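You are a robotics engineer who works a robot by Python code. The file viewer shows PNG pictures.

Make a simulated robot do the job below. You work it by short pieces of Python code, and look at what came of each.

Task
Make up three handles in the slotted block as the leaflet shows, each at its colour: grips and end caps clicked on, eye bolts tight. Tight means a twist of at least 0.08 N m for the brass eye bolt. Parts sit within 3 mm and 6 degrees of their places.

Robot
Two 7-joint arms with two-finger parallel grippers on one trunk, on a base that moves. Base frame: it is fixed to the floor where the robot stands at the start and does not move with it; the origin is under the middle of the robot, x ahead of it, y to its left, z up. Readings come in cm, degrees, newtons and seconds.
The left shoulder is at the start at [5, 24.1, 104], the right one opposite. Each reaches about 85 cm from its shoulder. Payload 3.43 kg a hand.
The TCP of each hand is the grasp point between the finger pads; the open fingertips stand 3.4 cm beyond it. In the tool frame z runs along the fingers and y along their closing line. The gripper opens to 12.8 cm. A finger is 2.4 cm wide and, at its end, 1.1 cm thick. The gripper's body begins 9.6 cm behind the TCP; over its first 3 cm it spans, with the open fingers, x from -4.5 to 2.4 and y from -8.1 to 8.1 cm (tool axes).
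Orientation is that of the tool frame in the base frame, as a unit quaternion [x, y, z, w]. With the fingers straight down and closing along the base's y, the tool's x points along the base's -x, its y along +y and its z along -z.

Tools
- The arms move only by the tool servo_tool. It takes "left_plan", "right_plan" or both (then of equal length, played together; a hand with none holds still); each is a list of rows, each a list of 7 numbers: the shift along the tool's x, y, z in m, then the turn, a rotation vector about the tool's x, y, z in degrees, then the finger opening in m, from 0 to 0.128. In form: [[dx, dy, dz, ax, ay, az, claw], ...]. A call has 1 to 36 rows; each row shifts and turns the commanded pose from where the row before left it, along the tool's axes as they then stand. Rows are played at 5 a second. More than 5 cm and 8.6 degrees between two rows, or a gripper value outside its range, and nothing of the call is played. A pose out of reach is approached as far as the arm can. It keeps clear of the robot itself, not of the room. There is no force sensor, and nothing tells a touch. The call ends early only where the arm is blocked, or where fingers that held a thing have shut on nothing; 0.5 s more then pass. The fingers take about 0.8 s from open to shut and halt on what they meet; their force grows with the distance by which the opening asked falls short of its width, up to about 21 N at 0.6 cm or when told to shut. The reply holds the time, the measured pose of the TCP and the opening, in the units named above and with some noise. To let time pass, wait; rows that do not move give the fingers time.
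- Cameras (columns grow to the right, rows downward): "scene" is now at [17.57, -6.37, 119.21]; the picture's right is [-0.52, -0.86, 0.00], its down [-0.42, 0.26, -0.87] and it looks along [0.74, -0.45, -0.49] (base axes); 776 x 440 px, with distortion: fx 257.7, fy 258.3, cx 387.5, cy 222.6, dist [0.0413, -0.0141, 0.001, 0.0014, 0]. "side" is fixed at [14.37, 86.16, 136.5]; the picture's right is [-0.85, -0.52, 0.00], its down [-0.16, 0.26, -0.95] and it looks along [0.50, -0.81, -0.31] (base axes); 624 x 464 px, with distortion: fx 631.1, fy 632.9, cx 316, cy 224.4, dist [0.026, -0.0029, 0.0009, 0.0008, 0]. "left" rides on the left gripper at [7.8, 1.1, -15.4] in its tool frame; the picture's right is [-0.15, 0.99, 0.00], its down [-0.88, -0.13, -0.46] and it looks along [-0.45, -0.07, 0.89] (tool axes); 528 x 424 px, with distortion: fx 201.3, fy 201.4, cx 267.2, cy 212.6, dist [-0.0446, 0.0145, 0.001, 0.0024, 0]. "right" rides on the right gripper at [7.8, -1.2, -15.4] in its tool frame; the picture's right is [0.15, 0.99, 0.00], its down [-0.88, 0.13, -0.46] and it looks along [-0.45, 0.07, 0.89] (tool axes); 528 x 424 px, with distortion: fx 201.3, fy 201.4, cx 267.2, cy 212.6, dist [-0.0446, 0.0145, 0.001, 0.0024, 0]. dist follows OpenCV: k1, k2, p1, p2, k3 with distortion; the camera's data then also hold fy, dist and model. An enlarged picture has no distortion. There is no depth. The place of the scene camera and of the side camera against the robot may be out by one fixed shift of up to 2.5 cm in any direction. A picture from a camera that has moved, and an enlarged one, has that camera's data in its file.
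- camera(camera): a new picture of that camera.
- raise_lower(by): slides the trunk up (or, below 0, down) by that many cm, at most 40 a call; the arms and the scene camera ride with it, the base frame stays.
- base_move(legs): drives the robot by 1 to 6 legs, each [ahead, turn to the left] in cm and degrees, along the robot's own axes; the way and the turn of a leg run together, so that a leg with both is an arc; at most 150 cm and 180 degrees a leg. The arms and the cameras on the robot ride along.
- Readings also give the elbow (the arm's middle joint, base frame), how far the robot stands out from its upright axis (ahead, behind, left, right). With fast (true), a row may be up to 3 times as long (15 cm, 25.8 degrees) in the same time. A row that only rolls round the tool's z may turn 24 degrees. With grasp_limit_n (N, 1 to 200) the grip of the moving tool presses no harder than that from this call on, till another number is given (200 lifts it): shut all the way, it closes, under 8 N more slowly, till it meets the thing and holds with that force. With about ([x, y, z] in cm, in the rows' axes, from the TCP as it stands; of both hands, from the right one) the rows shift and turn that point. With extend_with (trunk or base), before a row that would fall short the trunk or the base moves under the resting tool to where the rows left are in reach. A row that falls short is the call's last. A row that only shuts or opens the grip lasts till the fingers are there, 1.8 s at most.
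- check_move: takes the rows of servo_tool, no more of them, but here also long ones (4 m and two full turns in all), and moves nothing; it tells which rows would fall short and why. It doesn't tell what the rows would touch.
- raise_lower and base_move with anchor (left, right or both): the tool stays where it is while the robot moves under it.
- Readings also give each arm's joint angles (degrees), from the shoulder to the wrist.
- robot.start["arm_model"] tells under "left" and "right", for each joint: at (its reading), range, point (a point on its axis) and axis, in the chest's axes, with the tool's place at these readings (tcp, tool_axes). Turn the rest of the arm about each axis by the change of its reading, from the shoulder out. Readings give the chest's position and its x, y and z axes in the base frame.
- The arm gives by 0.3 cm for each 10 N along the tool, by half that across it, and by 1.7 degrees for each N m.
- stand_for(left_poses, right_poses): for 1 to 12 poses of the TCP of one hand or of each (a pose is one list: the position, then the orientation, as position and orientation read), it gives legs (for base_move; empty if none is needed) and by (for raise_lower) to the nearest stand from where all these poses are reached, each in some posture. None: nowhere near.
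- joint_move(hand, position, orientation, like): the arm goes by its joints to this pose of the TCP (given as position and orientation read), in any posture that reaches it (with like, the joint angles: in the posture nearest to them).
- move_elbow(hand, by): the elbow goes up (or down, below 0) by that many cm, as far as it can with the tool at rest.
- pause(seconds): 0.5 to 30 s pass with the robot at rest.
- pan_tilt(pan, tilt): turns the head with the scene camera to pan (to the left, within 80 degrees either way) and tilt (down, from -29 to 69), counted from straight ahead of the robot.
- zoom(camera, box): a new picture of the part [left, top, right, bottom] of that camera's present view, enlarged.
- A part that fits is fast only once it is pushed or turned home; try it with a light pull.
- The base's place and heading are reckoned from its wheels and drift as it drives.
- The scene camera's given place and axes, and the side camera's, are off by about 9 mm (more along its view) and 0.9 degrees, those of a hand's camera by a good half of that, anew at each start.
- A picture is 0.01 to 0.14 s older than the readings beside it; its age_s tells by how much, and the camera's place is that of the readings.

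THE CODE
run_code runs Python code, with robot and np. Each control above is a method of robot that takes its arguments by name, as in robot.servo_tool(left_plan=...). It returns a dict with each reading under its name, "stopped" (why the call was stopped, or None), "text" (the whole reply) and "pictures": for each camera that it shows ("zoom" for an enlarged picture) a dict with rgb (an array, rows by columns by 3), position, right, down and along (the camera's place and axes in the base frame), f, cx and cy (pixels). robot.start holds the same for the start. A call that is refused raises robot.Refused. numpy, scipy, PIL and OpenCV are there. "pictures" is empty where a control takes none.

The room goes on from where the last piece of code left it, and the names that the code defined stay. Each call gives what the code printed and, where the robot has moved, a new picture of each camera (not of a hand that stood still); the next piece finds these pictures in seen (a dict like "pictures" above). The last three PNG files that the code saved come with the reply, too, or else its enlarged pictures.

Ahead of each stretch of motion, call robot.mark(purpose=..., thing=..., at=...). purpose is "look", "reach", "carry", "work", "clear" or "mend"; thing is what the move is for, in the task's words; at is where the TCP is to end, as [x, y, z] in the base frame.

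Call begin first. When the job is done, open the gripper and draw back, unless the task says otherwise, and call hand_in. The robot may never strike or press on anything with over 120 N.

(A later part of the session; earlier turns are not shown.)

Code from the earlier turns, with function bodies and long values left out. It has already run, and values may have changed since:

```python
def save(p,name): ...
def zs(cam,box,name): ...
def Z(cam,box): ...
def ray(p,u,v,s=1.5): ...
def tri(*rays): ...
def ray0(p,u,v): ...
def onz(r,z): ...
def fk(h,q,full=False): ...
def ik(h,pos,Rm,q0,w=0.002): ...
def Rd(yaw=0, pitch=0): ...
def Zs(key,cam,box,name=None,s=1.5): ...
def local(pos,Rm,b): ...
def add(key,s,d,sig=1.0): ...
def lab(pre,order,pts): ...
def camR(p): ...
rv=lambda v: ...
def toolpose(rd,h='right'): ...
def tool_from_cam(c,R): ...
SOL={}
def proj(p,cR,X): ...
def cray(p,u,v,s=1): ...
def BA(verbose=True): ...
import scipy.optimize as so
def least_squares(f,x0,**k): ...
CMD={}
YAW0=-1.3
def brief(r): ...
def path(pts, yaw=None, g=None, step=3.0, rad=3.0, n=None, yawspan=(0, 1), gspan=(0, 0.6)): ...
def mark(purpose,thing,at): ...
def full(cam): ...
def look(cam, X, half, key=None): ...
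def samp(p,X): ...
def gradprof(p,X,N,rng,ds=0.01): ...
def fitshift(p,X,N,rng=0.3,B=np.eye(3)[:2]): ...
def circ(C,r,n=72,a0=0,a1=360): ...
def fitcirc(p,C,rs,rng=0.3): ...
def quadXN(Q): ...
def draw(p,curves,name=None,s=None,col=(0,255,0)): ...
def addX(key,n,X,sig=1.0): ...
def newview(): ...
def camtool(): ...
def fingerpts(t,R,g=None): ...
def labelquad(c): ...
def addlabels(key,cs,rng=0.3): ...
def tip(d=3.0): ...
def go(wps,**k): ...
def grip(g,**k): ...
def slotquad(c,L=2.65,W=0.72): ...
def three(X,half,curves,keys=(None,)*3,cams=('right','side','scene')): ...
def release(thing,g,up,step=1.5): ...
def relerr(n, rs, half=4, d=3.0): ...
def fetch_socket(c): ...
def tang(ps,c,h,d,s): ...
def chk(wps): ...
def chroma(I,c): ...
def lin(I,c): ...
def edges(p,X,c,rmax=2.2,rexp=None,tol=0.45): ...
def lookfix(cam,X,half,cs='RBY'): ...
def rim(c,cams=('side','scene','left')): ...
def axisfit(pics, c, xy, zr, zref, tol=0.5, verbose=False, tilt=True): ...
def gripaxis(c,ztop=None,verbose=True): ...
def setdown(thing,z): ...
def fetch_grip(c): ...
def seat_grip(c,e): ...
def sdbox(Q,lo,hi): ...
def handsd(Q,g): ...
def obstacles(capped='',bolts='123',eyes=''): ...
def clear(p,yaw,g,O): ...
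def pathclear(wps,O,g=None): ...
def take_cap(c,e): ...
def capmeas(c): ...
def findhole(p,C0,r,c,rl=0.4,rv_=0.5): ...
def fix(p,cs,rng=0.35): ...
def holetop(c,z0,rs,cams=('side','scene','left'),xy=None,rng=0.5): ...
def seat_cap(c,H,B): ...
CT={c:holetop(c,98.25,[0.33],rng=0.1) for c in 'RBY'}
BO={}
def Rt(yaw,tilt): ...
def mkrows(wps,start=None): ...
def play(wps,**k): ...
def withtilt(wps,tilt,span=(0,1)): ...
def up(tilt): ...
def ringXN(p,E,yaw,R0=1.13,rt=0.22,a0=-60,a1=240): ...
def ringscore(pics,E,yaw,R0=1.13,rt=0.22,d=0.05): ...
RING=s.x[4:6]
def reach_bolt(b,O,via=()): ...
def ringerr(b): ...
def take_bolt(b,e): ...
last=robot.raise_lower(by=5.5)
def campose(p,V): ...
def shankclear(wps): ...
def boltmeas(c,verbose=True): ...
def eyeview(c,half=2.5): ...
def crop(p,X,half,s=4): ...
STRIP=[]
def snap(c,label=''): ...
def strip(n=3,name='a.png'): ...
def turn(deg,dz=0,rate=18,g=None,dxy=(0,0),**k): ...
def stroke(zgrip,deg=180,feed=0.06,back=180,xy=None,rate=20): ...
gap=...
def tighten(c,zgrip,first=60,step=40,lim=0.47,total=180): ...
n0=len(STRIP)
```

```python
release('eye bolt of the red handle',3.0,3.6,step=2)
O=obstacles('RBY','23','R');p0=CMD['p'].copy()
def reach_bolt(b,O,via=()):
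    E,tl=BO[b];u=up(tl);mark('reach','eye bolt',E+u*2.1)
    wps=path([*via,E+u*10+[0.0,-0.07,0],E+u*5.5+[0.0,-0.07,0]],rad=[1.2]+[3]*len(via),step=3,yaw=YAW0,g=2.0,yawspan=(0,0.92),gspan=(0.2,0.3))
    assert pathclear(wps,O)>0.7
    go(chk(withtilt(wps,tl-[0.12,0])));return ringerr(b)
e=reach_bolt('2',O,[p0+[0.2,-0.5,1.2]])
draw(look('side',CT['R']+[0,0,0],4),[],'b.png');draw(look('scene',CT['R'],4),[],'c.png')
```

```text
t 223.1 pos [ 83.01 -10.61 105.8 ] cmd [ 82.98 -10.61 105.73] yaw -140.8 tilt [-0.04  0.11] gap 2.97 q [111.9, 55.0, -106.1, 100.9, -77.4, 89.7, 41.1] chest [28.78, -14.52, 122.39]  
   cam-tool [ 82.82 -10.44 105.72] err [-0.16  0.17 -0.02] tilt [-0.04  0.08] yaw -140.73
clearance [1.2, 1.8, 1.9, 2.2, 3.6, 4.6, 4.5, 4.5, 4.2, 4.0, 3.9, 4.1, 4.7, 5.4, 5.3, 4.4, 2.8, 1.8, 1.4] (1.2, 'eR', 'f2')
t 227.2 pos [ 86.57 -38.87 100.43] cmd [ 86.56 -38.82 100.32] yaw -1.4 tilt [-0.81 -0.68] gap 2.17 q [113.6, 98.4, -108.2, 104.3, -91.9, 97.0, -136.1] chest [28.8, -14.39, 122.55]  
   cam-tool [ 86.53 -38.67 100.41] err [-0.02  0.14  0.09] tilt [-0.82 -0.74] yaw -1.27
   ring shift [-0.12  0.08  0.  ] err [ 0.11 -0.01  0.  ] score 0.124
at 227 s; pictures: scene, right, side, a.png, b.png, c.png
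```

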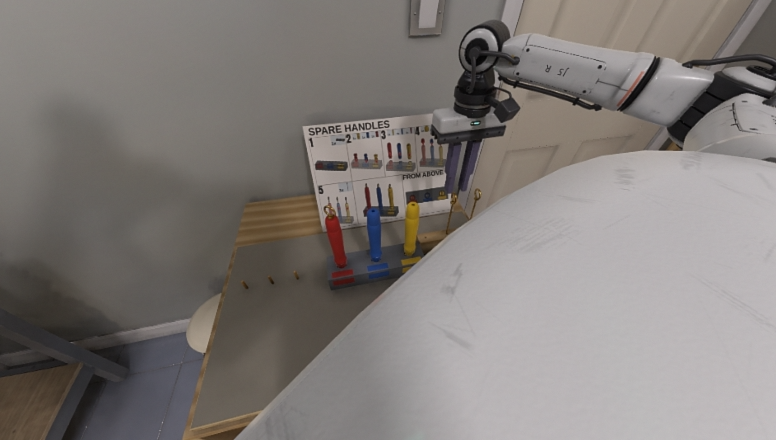

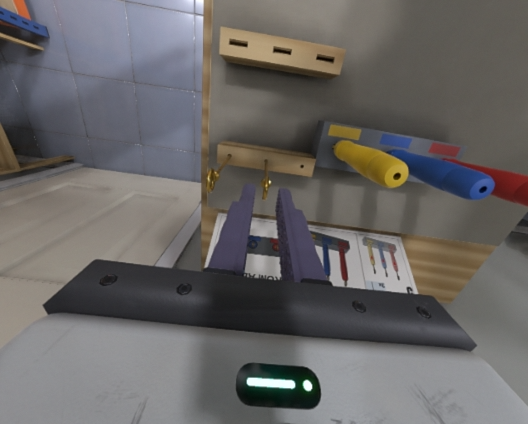

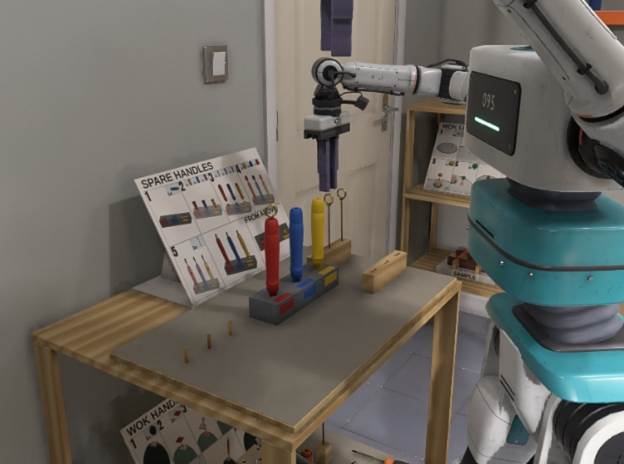

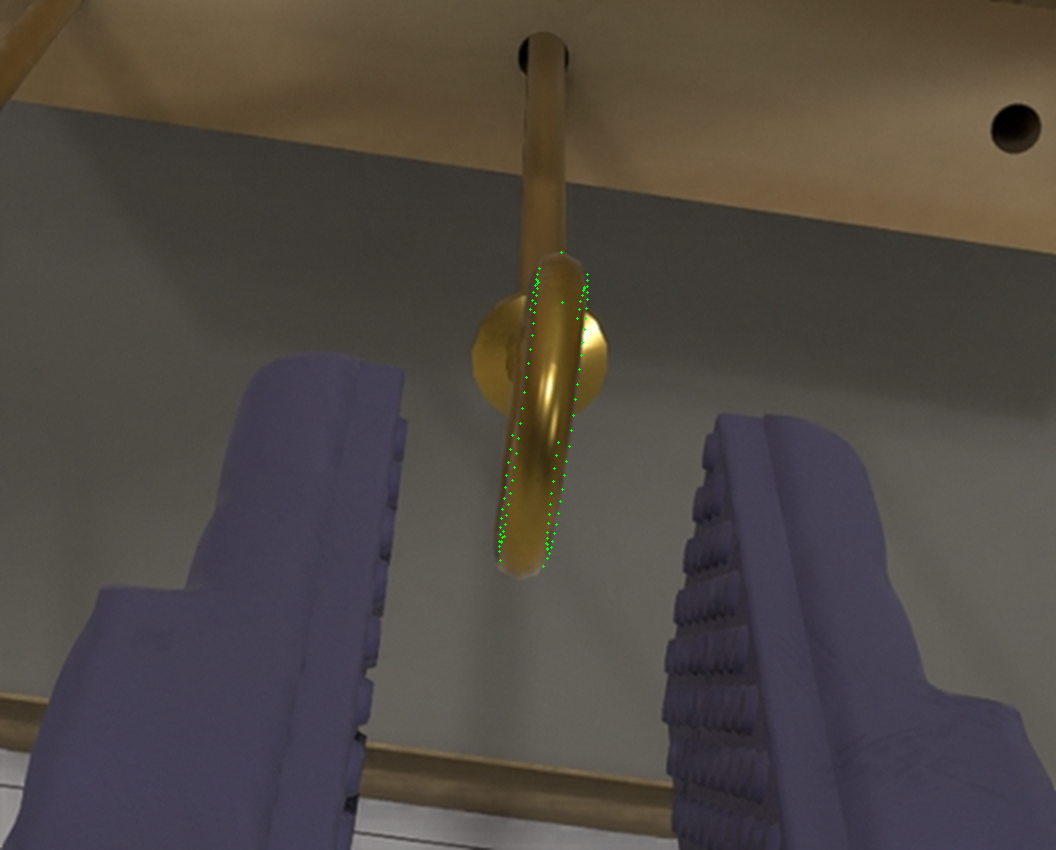

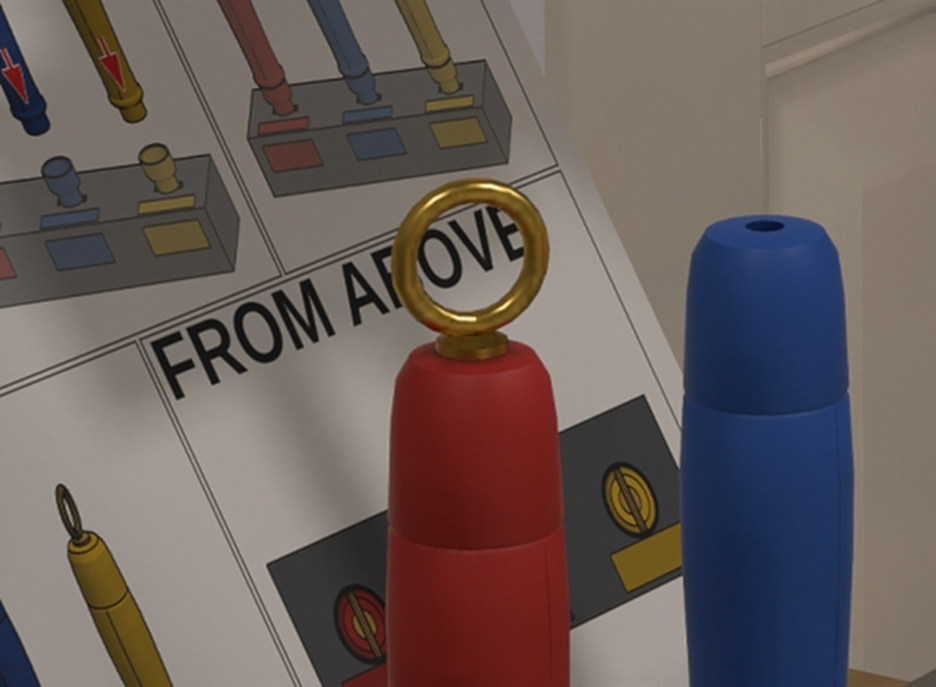

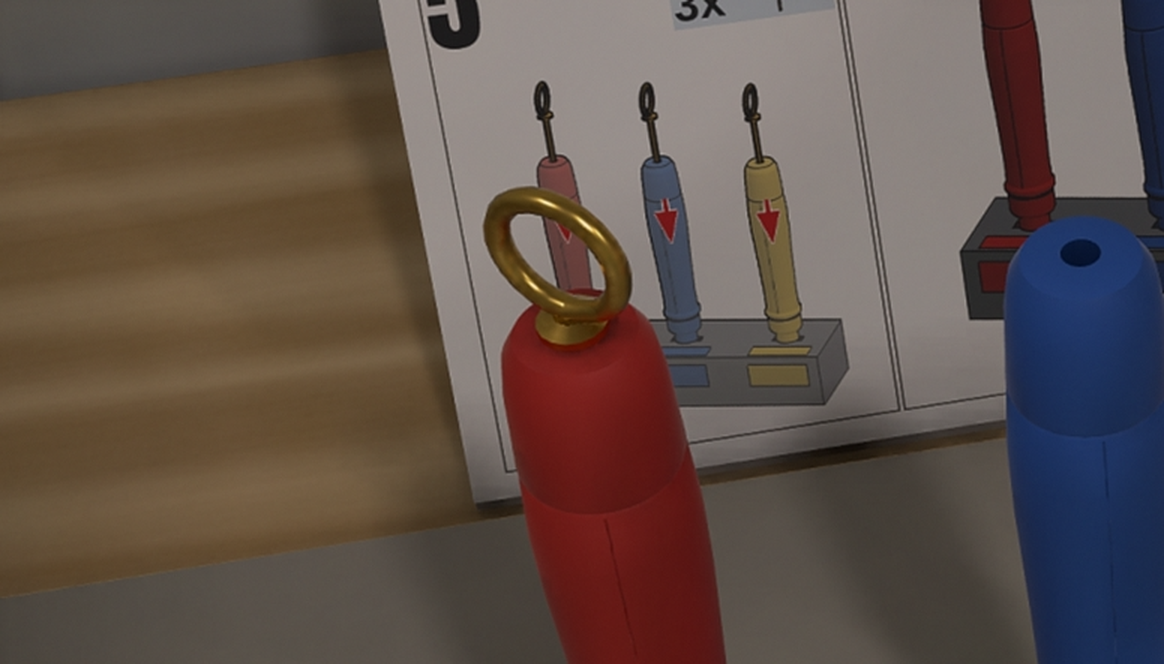

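```python
def ringfit(c,yaw0,draw_=False):
    E0=CT[c]+[0,0,1.6];pics=[lookfix(cam,E0,3,'B' if c=='Y' else c) for cam in('side','scene','left')]
    def sc(E,yaw):
        s=0
        for p in pics:
            X,N=ringXN(p,E,yaw,*RING,a0=-30,a1=210);s+=np.sqrt(np.linalg.norm(samp(p,X-0.04*N)-samp(p,X+0.04*N),axis=1)).mean()
        return s
    x0=max(([*(E0+[a,b,z]),y/30] for a in(-.1,0,.1) for b in(-.1,0,.1) for z in(-.08,0,.08) for y in yaw0+np.arange(-20,21,5)),key=lambda x:sc(np.array(x[:3]),x[3]*30));x0=np.array(x0)
    s=so.minimize(lambda x:-sc(x[:3],x[3]*30),x0,method='Nelder-Mead',options=dict(initial_simplex=x0+np.vstack([np.zeros(4),np.eye(4)*0.05]),xatol=1e-3,fatol=1e-4))
    print('   eye',c,s.x[:3],'yaw %.1f'%(s.x[3]*30),'score %.1f'%-s.fun)
    if draw_:
        for p,n in zip(pics,'abc'): draw(p,[ringXN(p,s.x[:3],s.x[3]*30,*RING)[0][::2]],n+'.png')
    return s.x[:3],s.x[3]*30
E_,yR=ringfit('R',50)
CT['B']=holetop('B',98.25,[0.33],rng=0.1)
YS=YAW0+float(np.clip(54.8-yR,0,10));print(YS)
def carry_bolt(b,c,via):
    T=CT[c];p0=CMD['p'].copy();u=up(BO[b][1]);mark('carry','eye bolt',[*T[:2],102.3]);xy=T[:2]+[0,-0.12]
    wps=withtilt(path([p0+u*9.5,*via,[*xy,120.3],[*xy,118.3]],rad=[2.5]+[3.5]*len(via)+[1.2],step=2.6,yaw=YS,yawspan=(0.35,0.9)),[0,0],(0.35,0.8))
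    print(shankclear(wps));assert shankclear(wps)>0.35
    go(chk(wps));return boltmeas(c)
r=take_bolt('2',np.array([0.05,0.0]));assert 0.2<r['right_finger_gap']<0.6
e,tl=carry_bolt('2','B',[[87.8,-29,114],[87,-22,120.3]])
```

```text
eye R [ 82.94 -10.45  99.85] yaw 52.5 score 25.1
   top B [ 82.74 -18.95  98.24] [0.02 0.02 0.03] [16.3 20.3 21.3]
1.0391655798971484
t 228.5 pos [ 86.32 -38.91  96.92] cmd [ 86.45 -38.86  96.95] yaw -1.5 tilt [-0.93 -0.68] gap 2.17 q [109.9, 98.6, -111.1, 104.5, -93.2, 90.6, -136.0] chest [28.79, -14.4, 122.55]  
   cam-tool [ 86.5  -38.7   96.94] err [ 0.05  0.16 -0.01] tilt [-1.   -0.87] yaw -1.39
t 230.3 pos [ 86.33 -38.9   96.93] cmd [ 86.45 -38.86  96.95] yaw -1.5 tilt [-0.93 -0.68] gap 0.39 q [109.9, 98.6, -111.1, 104.5, -93.2, 90.6, -136.0] chest [28.79, -14.39, 122.55]  
   cam-tool [ 86.5  -38.69  96.96] err [0.05 0.17 0.  ] tilt [-0.98 -0.85] yaw -1.39
0.4099139366689286
t 234.1 pos [ 82.63 -18.91 118.4 ] cmd [ 82.74 -19.07 118.3 ] yaw 1.1 tilt [ 0.   -0.11] gap 0.39 q [125.8, 64.2, -99.4, 100.0, -70.3, 109.7, -107.1] chest [28.79, -14.4, 122.56]  
   cam-tool [ 82.74 -18.95 118.43] err [-0.01  0.11  0.13] tilt [ 0.11 -0.03] yaw 1.13
     side -0.02/0.21 -0.02/0.21 -0.02/0.22 -0.01/0.21 -0.01/0.21 -0.02/0.22 -0.01/0.22 -0.01/0.22 -0.00/0.21 -0.00/0.21
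     scene 0.07/0.21 0.07/0.21 0.08/0.21 0.07/0.21 0.07/0.21 0.08/0.21 0.08/0.21 0.08/0.21 0.09/0.21 0.09/0.21
     left -0.01/0.22 -0.02/0.20 -0.00/0.21 0.00/0.21 0.01/0.21 0.01/0.22 0.01/0.21 0.01/0.21 0.02/0.20 0.02/0.21
   axis [ 82.65 -18.88] tilt [0.09 0.13] n 30 rms 0.009 cond 57
   tip err [-0.09  0.07]
at 234 s; pictures: scene, right, side, a.png, b.png, c.png
```

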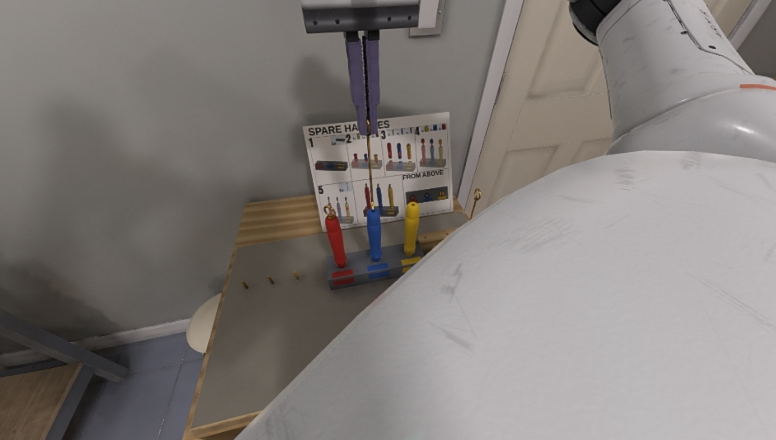

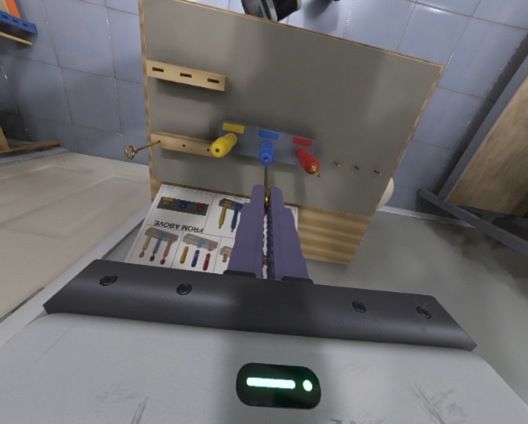

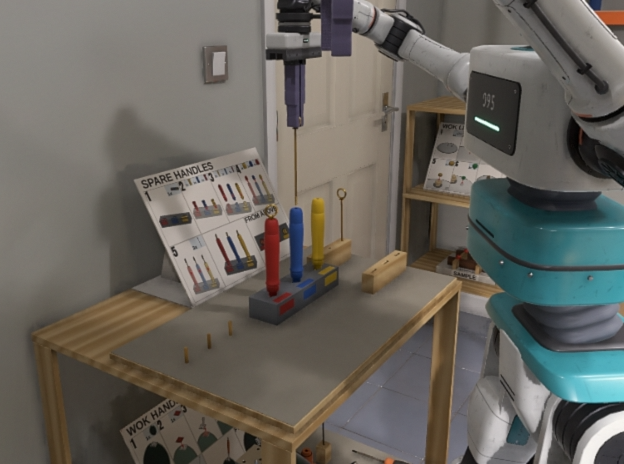

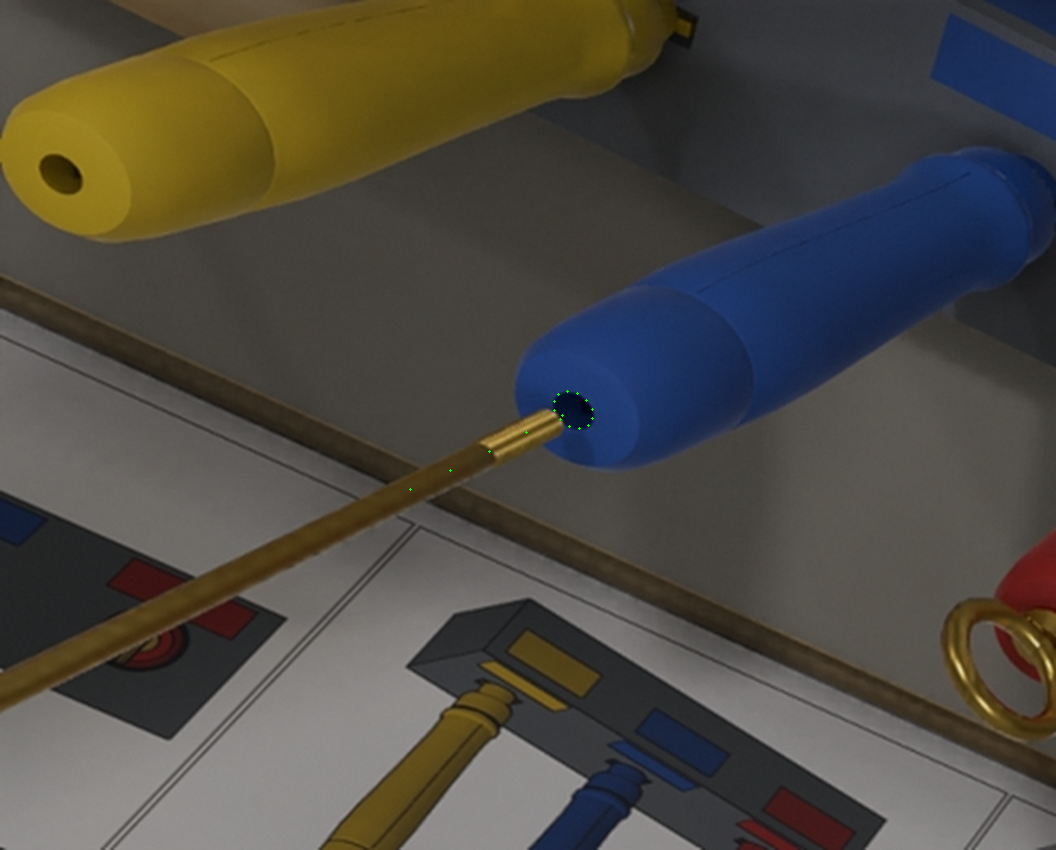

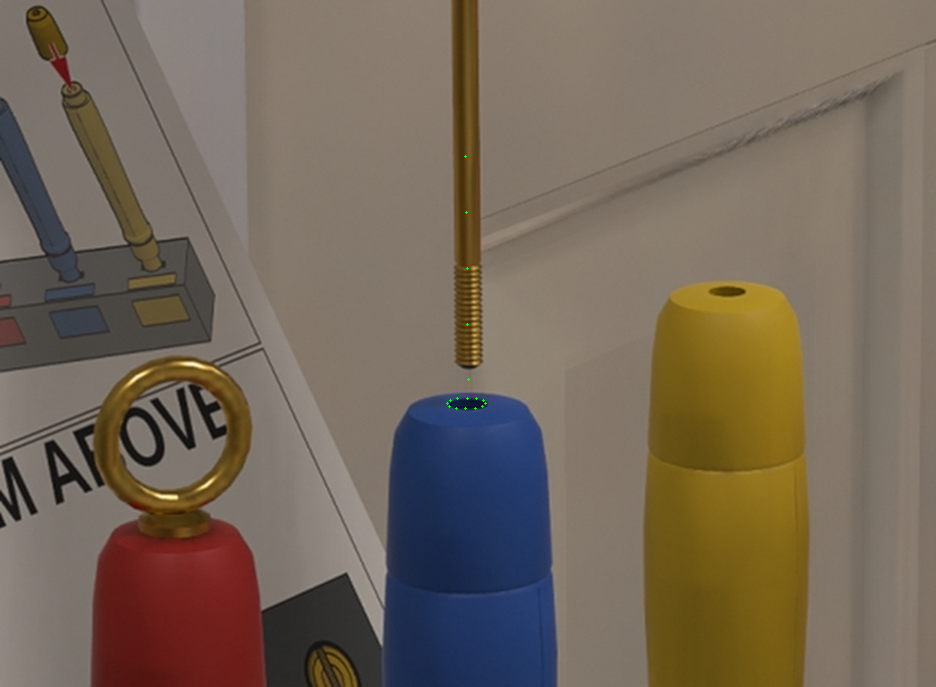

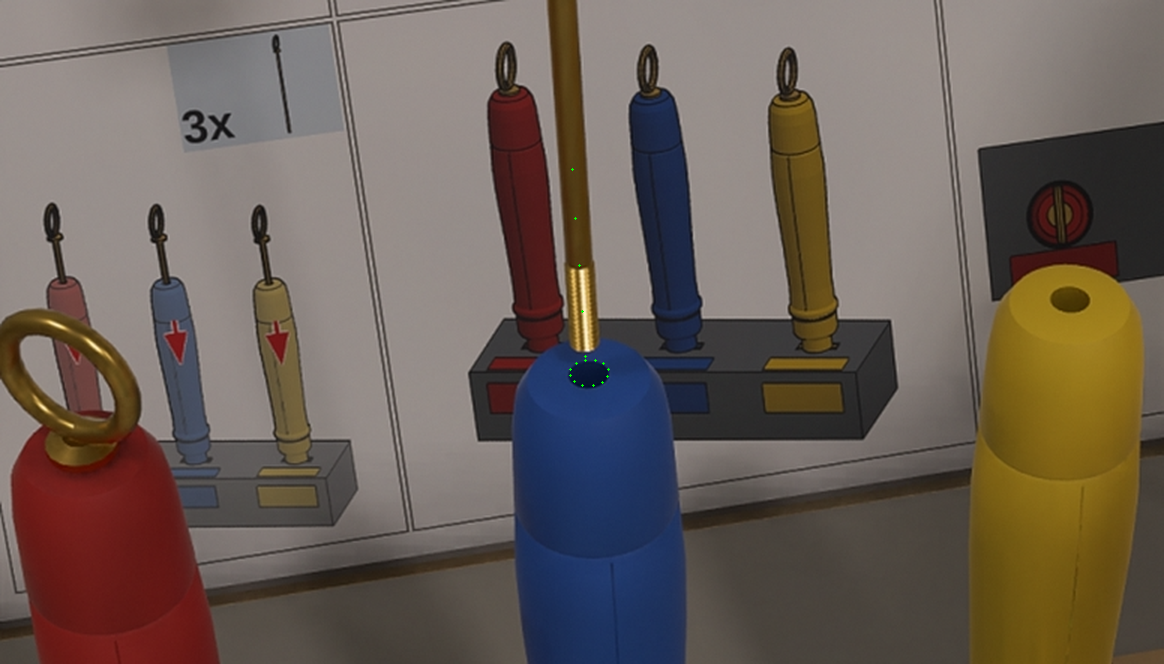

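```python
def zerr(): return (camtool()[0][2]+last['right_position'][2])/2-CMD['p'][2]
def insert_bolt(c,e):
    go(path([CMD['p']-[e[0]*0.9,e[1]*0.9,0.42]],n=2))
    e,tl=boltmeas(c,False);assert np.linalg.norm(e)<0.13
    p0=CMD['p']-[e[0]*0.6,e[1]*0.6,0]
    go(path([p0-[0,0,0.1],p0-[0,0,0.9]],n=4,rad=0.05))
    e,tl=boltmeas(c,False);assert zerr()<0.3 and np.linalg.norm(e)<0.13 and np.abs(tl).max()<0.6
    p0=CMD['p']-[e[0],e[1],0]
    go(chk(path([[p0[0],p0[1],103.1]],step=1.4)));assert zerr()<0.3
    snap(c);ps=eyeview(c)
    return ps
ps=insert_bolt('B',e)
```

```text
t 234.8 pos [ 82.72 -19.2  117.99] cmd [ 82.82 -19.13 117.88] yaw 1.1 tilt [ 0.   -0.11] gap 0.39 q [125.4, 64.6, -99.5, 100.4, -70.7, 109.3, -107.2] chest [28.8, -14.39, 122.56]  
   cam-tool [ 82.72 -18.99 118.01] err [-0.1   0.14  0.13] tilt [-0.08 -0.15] yaw 1.20
   axis [ 82.72 -19.01] tilt [0.14 0.14] n 30 rms 0.004 cond 57
   tip err [-0.02 -0.06]
t 236.0 pos [ 82.7  -19.11 116.99] cmd [ 82.83 -19.09 116.98] yaw 1.1 tilt [ 0.12 -0.11] gap 0.39 q [124.4, 65.2, -99.8, 101.4, -71.4, 108.3, -107.1] chest [28.79, -14.4, 122.56]  
   cam-tool [ 82.76 -18.98 117.01] err [-0.07  0.11  0.03] tilt [ 0.01 -0.05] yaw 1.06
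   axis [ 82.76 -18.97] tilt [0.06 0.16] n 30 rms 0.006 cond 70
   tip err [ 0.02 -0.03]
t 238.9 pos [ 82.86 -19.21 103.2 ] cmd [ 82.81 -19.07 103.1 ] yaw 1.1 tilt [ 0.12 -0.11] gap 0.39 q [112.0, 71.0, -108.0, 110.9, -82.5, 90.3, -106.2] chest [28.78, -14.51, 122.53]  
   cam-tool [ 82.74 -18.98 103.18] err [-0.07  0.09  0.08] tilt [-0.06 -0.22] yaw 1.11
at 239 s; pictures: scene, right, side, a.png, b.png, c.png
```

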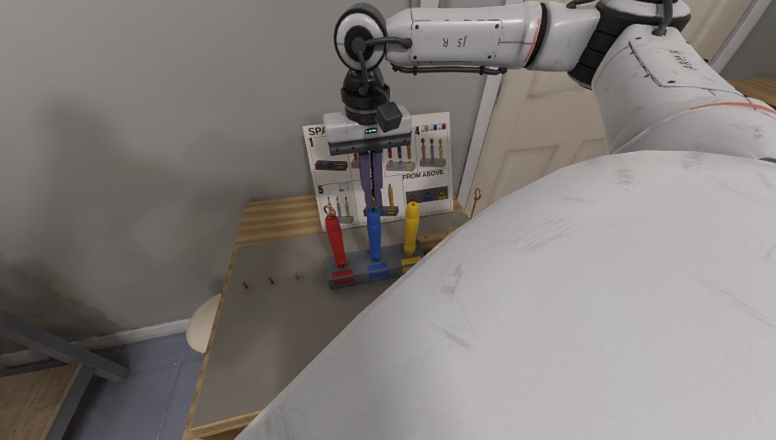

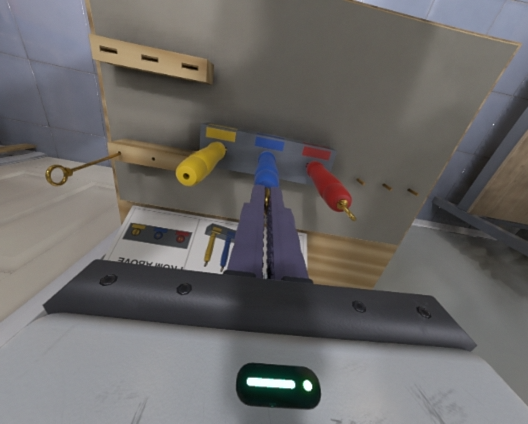

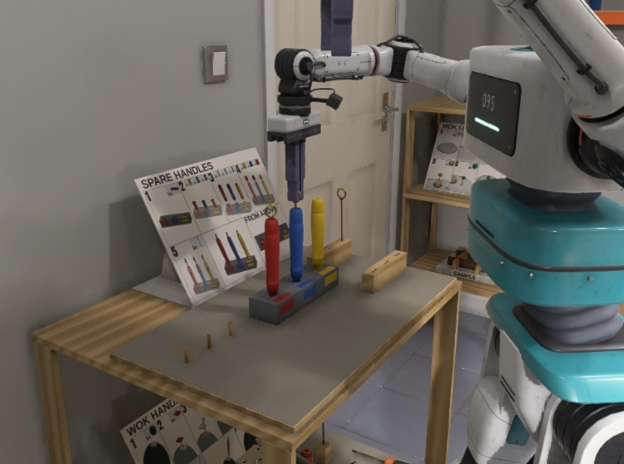

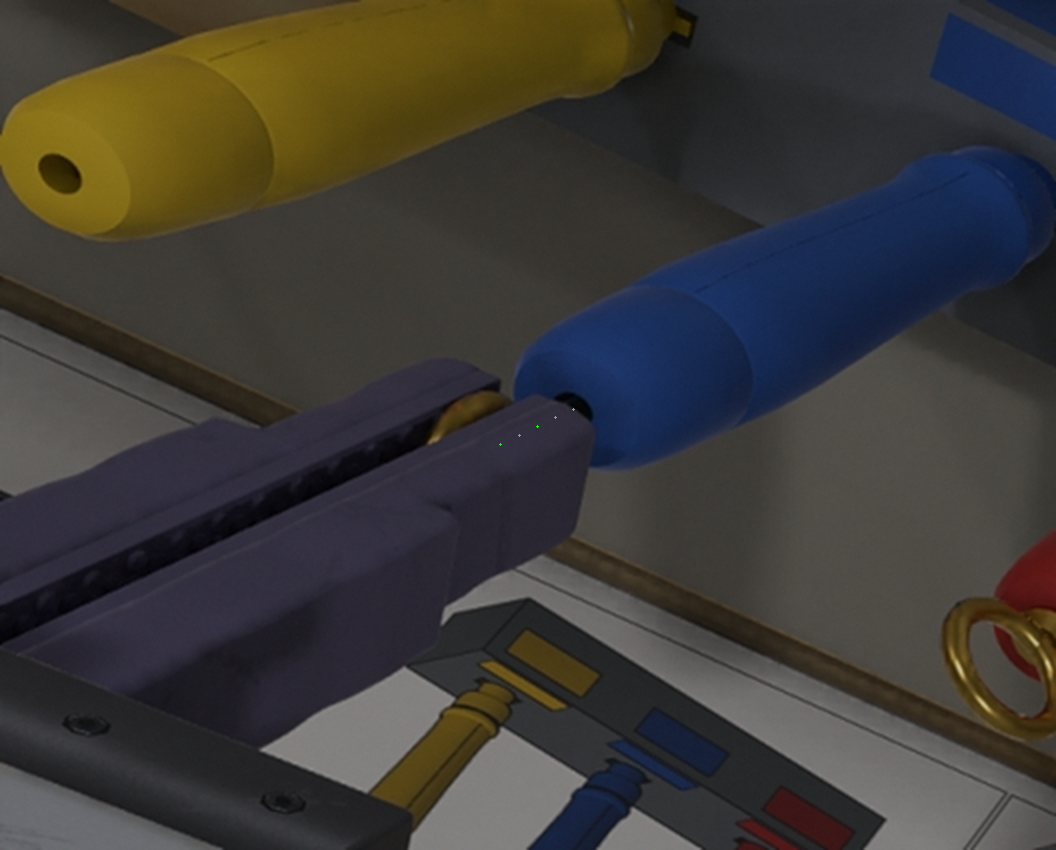

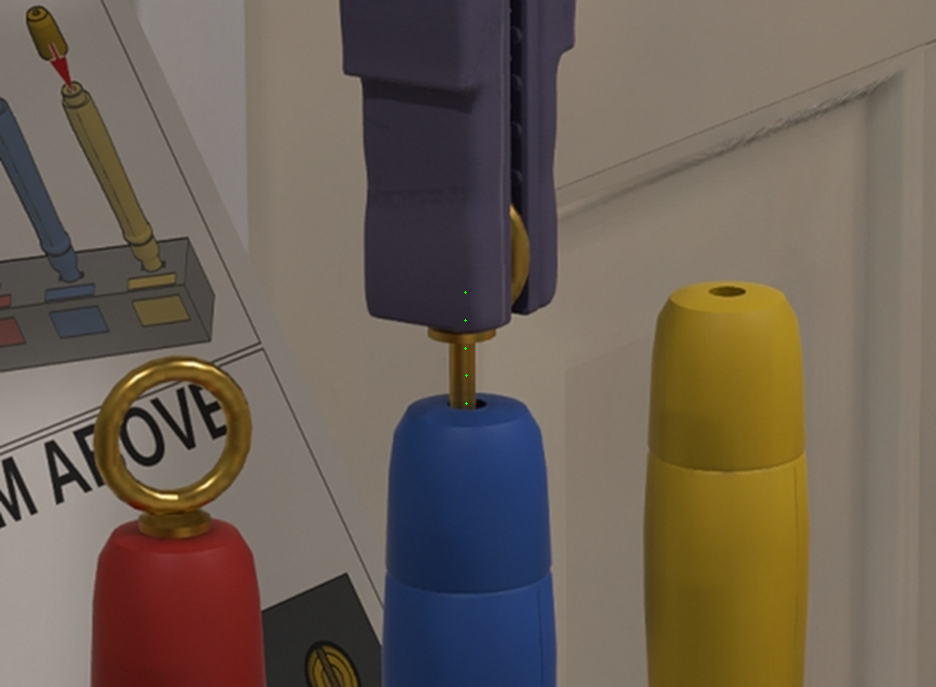

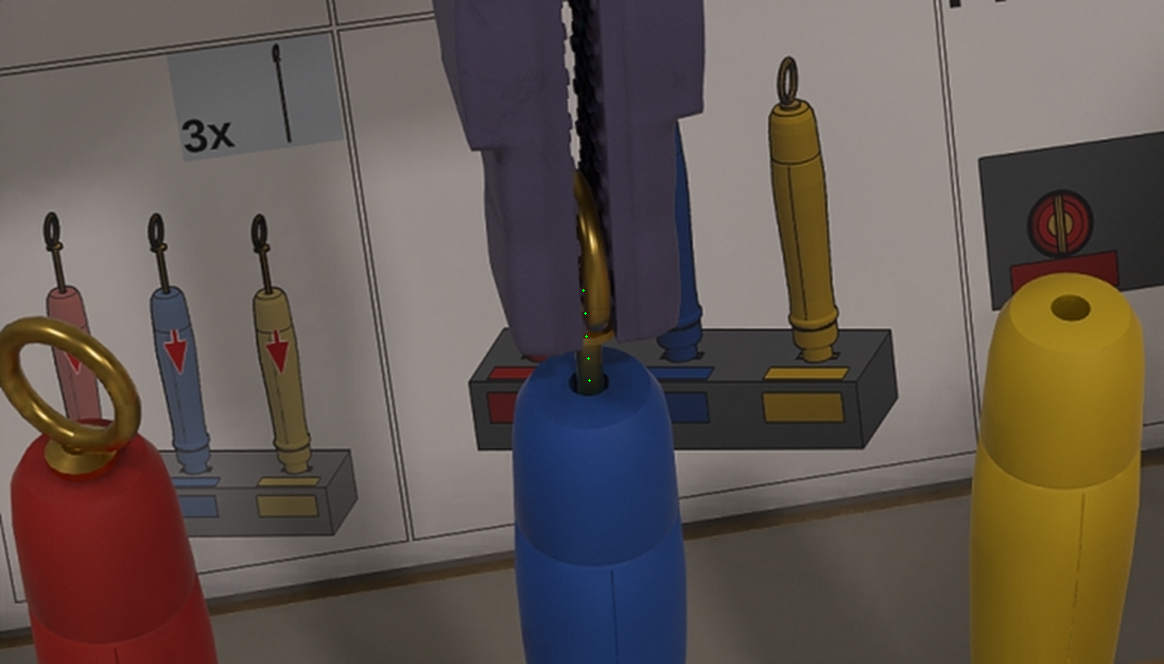

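```python
p0=CMD['p']+[-0.09,0.03,0]
go(path([p0-[0,0,0.2],[p0[0],p0[1],102.15]],n=5,rad=0.1));snap('B')
assert zerr()<0.42
mark('work','eye bolt of the blue handle',[p0[0],p0[1],102.1])
turn(268,-0.08,rate=21);snap('B')
gap=0.42-0.075
r=stroke(102.0+gap+0.1,feed=0.05,rate=22.5);gap-=0.05;snap('B');strip(3)
```

```text
t 240.0 pos [ 82.62 -19.   102.46] cmd [ 82.72 -19.04 102.15] yaw 1.1 tilt [ 0.12 -0.11] gap 0.39 q [111.0, 71.1, -108.3, 111.3, -83.3, 89.2, -105.9] chest [28.75, -14.51, 122.54]  
   cam-tool [ 82.6 -18.9 102.4] err [-0.12  0.14  0.25] tilt [ 0.07 -0.04] yaw 1.19
t 243.0 pos [ 82.61 -18.97 102.18] cmd [ 82.72 -19.04 102.07] yaw 93.1 tilt [ 0.25 -0.07] gap 0.39 q [114.4, 70.6, -112.5, 111.5, -82.7, 87.7, 162.2] chest [28.73, -14.43, 122.48]  
   cam-tool [ 82.55 -18.91 102.27] err [-0.17  0.13  0.2 ] tilt [ 0.28 -0.09] yaw 93.15
t 250.1 pos [ 82.67 -19.02 102.18] cmd [ 82.72 -19.04 102.39] yaw 92.6 tilt [ 0. -0.] gap 0.39 q [115.3, 70.6, -113.6, 111.3, -82.3, 87.4, 162.4] chest [28.77, -14.42, 122.49]  
   cam-tool [ 82.68 -18.84 102.37] err [-0.04  0.2  -0.03] tilt [0.15 0.  ] yaw 92.58
at 250 s; pictures: scene, right, side, a.png
```

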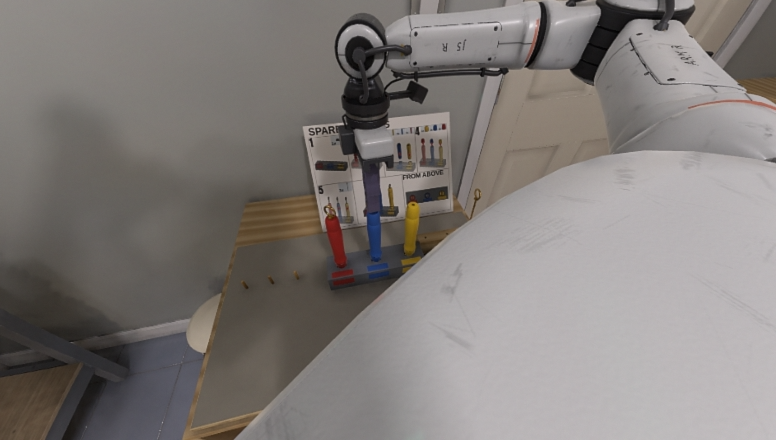

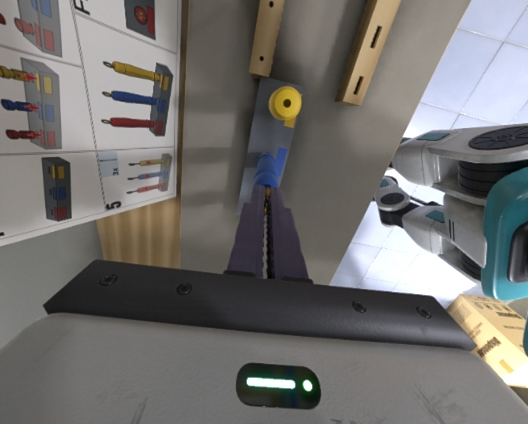

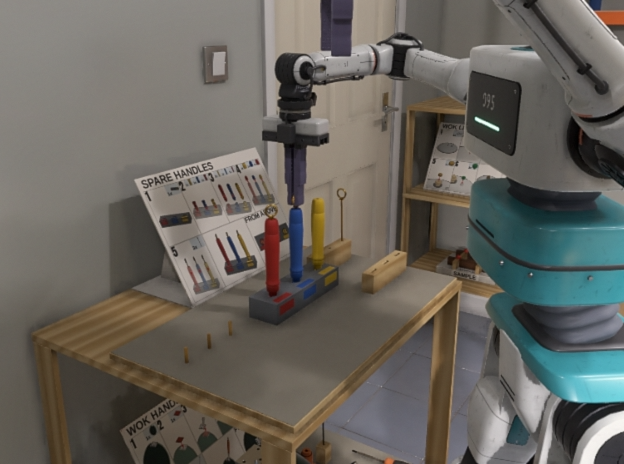

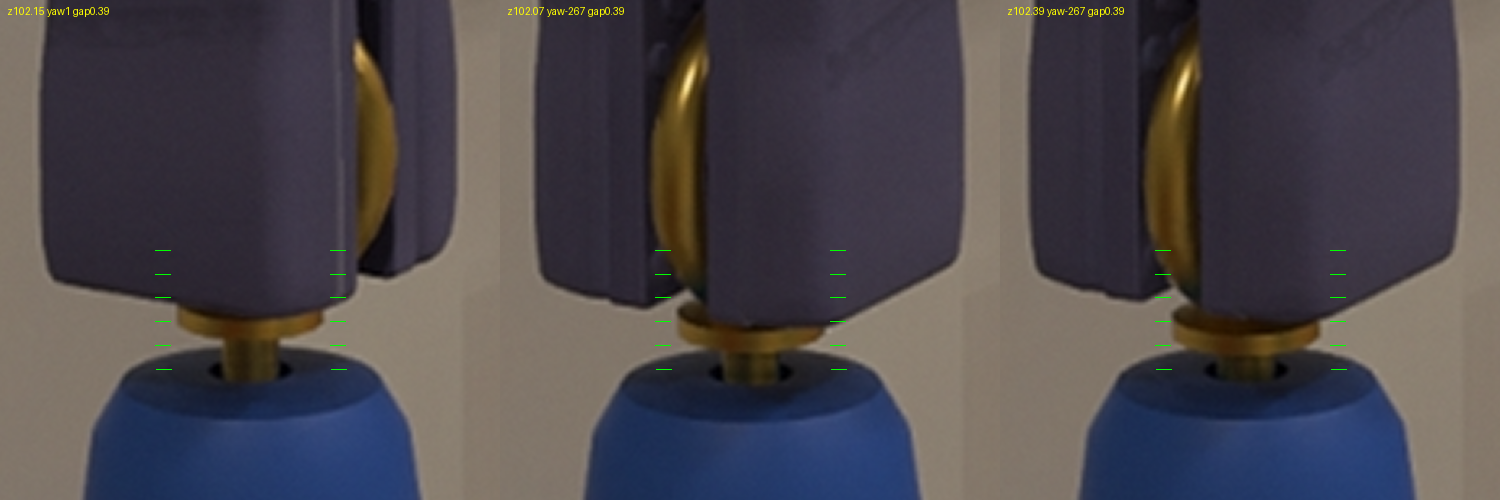

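```python
n0=len(STRIP)
for k in range(5):
    r=stroke(102.0+gap+0.12,feed=0.05,rate=22.5);gap-=0.05;snap('B')
    assert r['right_finger_gap']<0.47
r=tighten('B',102.17,first=104,step=25,lim=0.6)
strip(min(6,len(STRIP)-n0));draw(look('right',CT['B']+[0,0,1.5],3),[],'b.png')
```

```text
t 257.5 pos [ 82.64 -19.   102.16] cmd [ 82.72 -19.04 102.37] yaw 92.9 tilt [ 0.25 -0.24] gap 0.39 q [115.1, 70.5, -113.5, 111.4, -82.5, 87.4, 162.3] chest [28.82, -14.45, 122.54]  
   cam-tool [ 82.61 -18.81 102.33] err [-0.12  0.23 -0.03] tilt [ 0.29 -0.08] yaw 92.88
t 265.4 pos [ 82.75 -19.03 102.15] cmd [ 82.72 -19.04 102.32] yaw 92.7 tilt [ 0.09 -0.24] gap 0.39 q [114.0, 70.6, -112.2, 111.3, -82.7, 87.9, 162.6] chest [28.87, -14.44, 122.65]  
   cam-tool [ 82.7  -19.02 102.28] err [-0.02  0.02 -0.04] tilt [ 0.07 -0.28] yaw 92.72
t 273.5 pos [ 82.64 -18.95 102.09] cmd [ 82.72 -19.04 102.27] yaw 92.8 tilt [0.16 0.  ] gap 0.39 q [114.5, 70.6, -113.0, 111.4, -82.8, 87.4, 162.4] chest [28.73, -14.49, 122.67]  
   cam-tool [ 82.63 -18.96 102.11] err [-0.09  0.07 -0.15] tilt [ 0.21 -0.17] yaw 92.82
t 280.2 pos [ 82.68 -18.94 102.13] cmd [ 82.72 -19.04 102.22] yaw 92.8 tilt [0.24 0.09] gap 0.39 q [115.2, 70.6, -114.0, 111.5, -82.6, 86.9, 162.3] chest [28.73, -14.49, 122.65]  
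   cam-tool [ 82.55 -18.94 102.05] err [-0.17  0.09 -0.17] tilt [ 0.16 -0.06] yaw 92.81
t 287.1 pos [ 82.71 -18.94 102.04] cmd [ 82.72 -19.04 102.17] yaw 92.6 tilt [-0.    0.16] gap 0.39 q [115.8, 70.6, -114.8, 111.4, -82.4, 86.5, 162.2] chest [28.75, -14.48, 122.63]  
   cam-tool [ 82.68 -18.86 101.86] err [-0.05  0.18 -0.3 ] tilt [0.09 0.05] yaw 92.71
t 294.4 pos [ 82.67 -18.97 101.9 ] cmd [ 82.72 -19.04 102.14] yaw 169.3 tilt [ 0.23 -0.02] gap 0.68 q [113.0, 70.9, -111.3, 111.6, -83.2, 87.8, 86.0] chest [28.72, -14.64, 122.4]  
   cam-tool [ 82.57 -18.91 101.97] err [-0.15  0.13 -0.17] tilt [ 0.28 -0.06] yaw 169.36
at 294 s; pictures: scene, right, side, a.png, b.png
```

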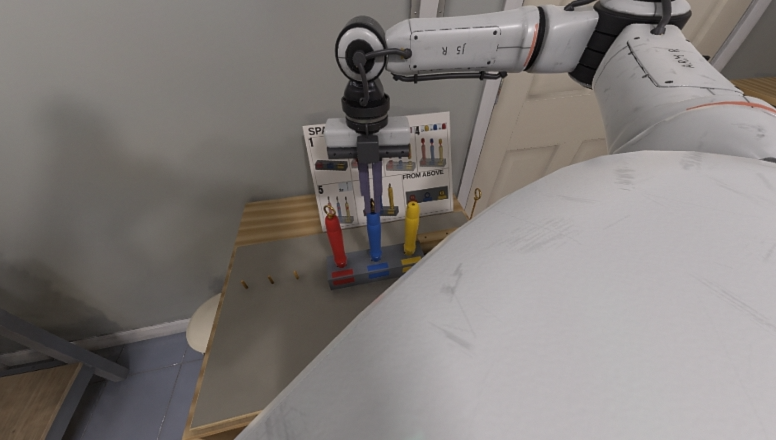

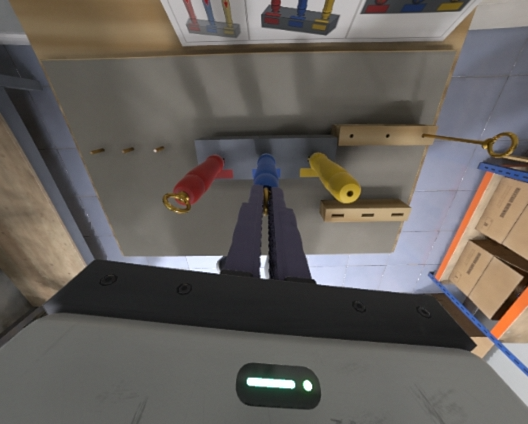

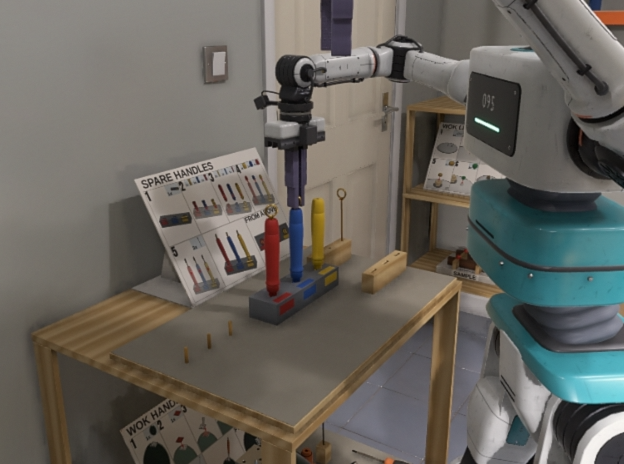

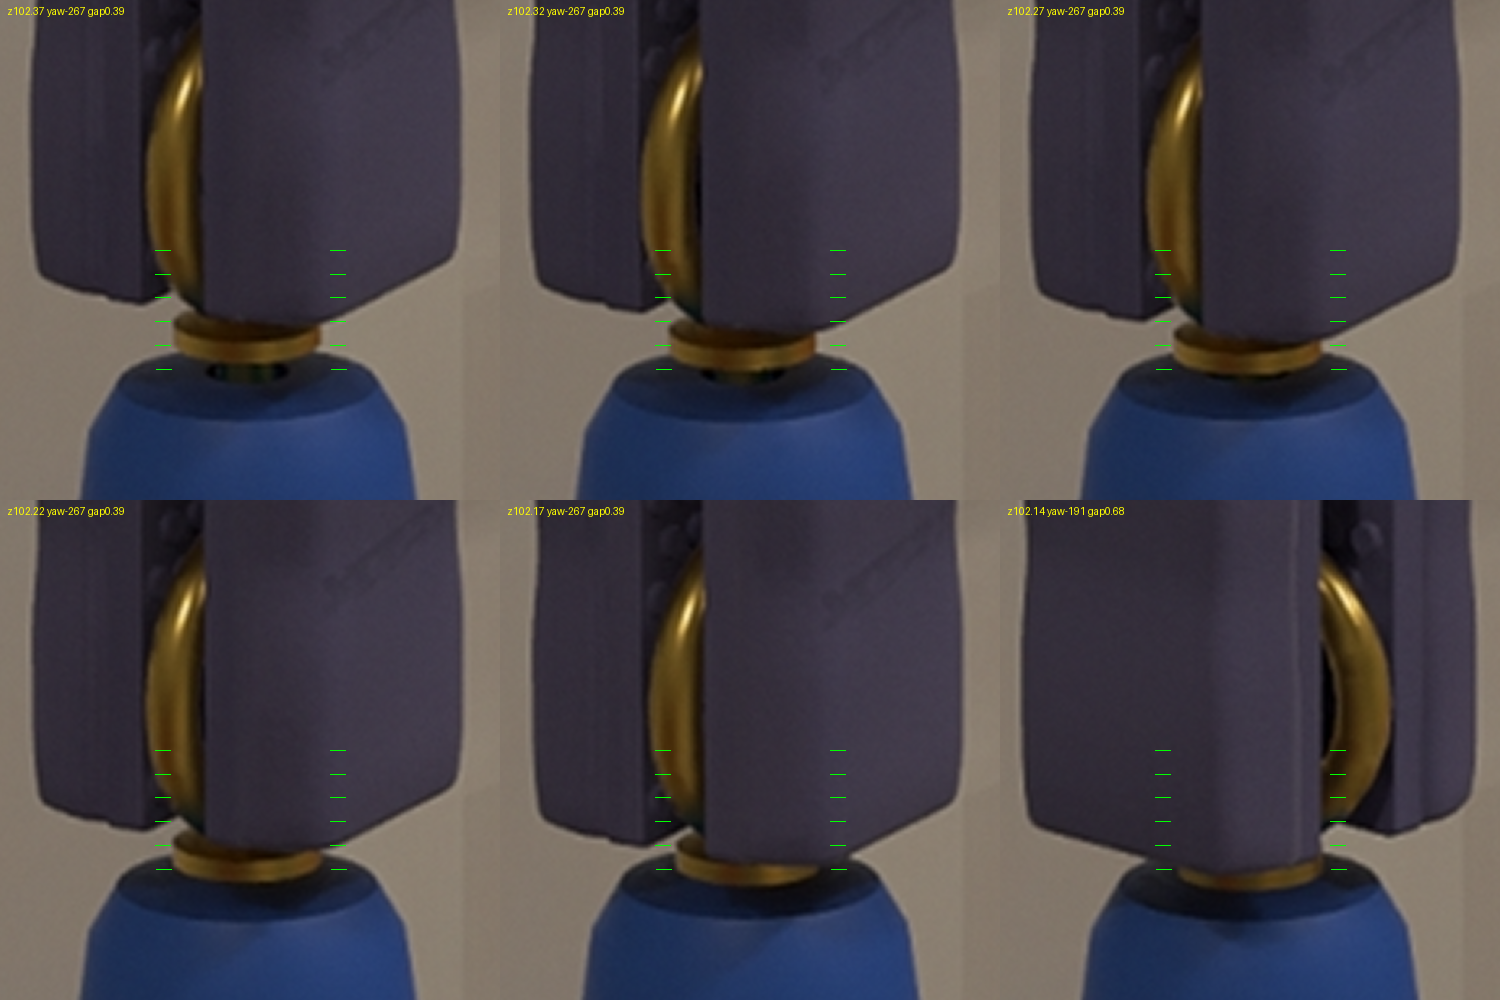

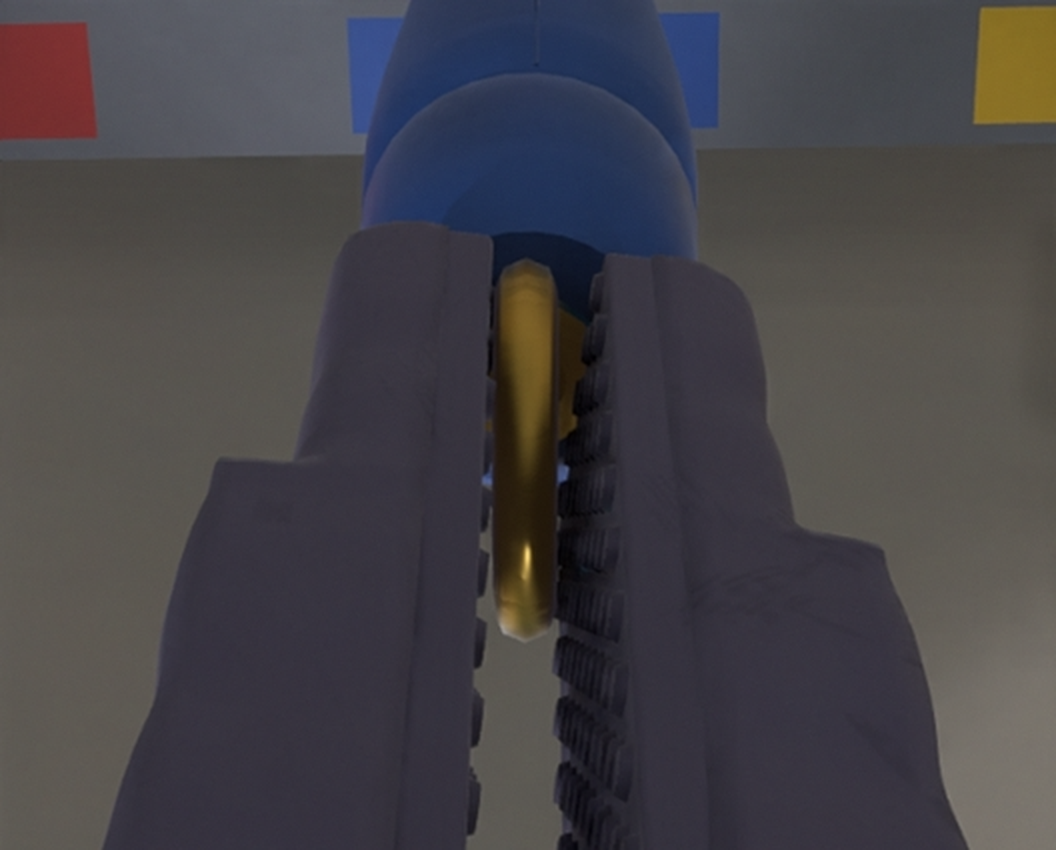

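```python
for y in (62,66,70,76,84,-272,-276,-280,-286):
    n=int(np.ceil(abs(y-CMD['yaw'])/22));w=[(CMD['p'],CMD['yaw']+(y-CMD['yaw'])*(i+1)/n,4) for i in range(n)]
    print(y,robot.check_move(right_plan=mkrows(w))['text'][:160].replace('\n',' '))
release('eye bolt of the blue handle',3.0,3.7,step=2)
O=obstacles('RBY','3','RB');p0=CMD['p'].copy()
e=reach_bolt('3',O,[p0+[0.2,-0.5,1.2]])
ringfit('B',0);CT['Y']=holetop('Y',98.25,[0.33],rng=0.1)
draw(look('side',CT['B']+[0,0,0],5),[],'b.png');draw(look('scene',CT['B'],6),[],'c.png')
```

```text
62 every row is in reach
66 every row is in reach
70 every row is in reach
76 right hand would fall short: row 13 (row 13: joint 7 at its end (1 is at the shoulder); short by 0.2 cm and 7.0 degrees; another posture of the arm reaches the 
84 right hand would fall short: row 13 (row 13: joint 7 at its end (1 is at the shoulder); short by 0.0 cm and 16.0 degrees; another posture of the arm reaches the
-272 every row is in reach
-276 every row is in reach
-280 every row is in reach
-286 right hand would fall short: row 5 (row 5: joint 3, 7 at its end (1 is at the shoulder); short by 0.1 cm and 5.0 degrees; another posture of the arm reaches the
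t 296.0 pos [ 82.69 -19.19 105.52] cmd [ 82.72 -19.04 105.84] yaw 168.9 tilt [ 0.23 -0.02] gap 2.99 q [118.3, 70.2, -110.9, 110.4, -79.5, 92.2, 85.9] chest [28.74, -14.42, 122.5]  
   cam-tool [ 82.67 -19.03 105.79] err [-0.05  0.   -0.05] tilt [ 0.22 -0.08] yaw 168.87
clearance [1.2, 1.7, 2.1, 2.0, 1.9, 1.9, 2.7, 4.0, 4.5, 4.4, 4.4, 4.7, 5.6, 6.7, 7.8, 7.5, 6.5, 5.9, 5.5, 5.2, 4.5, 3.5, 2.3, 1.6, 1.4] (1.2, 'eB', 'f2')
t 301.3 pos [ 86.4  -44.81 100.2 ] cmd [ 86.44 -44.84 100.32] yaw -1.3 tilt [-0.92 -0.68] gap 1.92 q [117.2, 105.4, -108.3, 100.7, -95.4, 100.2, -146.6] chest [28.74, -14.42, 122.53]  
   cam-tool [ 86.51 -44.64 100.11] err [ 0.07  0.2  -0.21] tilt [-0.9 -0.6] yaw -1.27
   ring shift [-0.    0.16  0.  ] err [ 0.09 -0.02  0.  ] score 0.125
   eye B [ 82.75 -18.92  99.84] yaw -1.5 score 22.4
   top Y [ 82.61 -27.45  98.23] [0.01 0.01 0.02] [20.5 26.7 25.8]
at 301 s; pictures: scene, right, side, a.png, b.png, c.png
```

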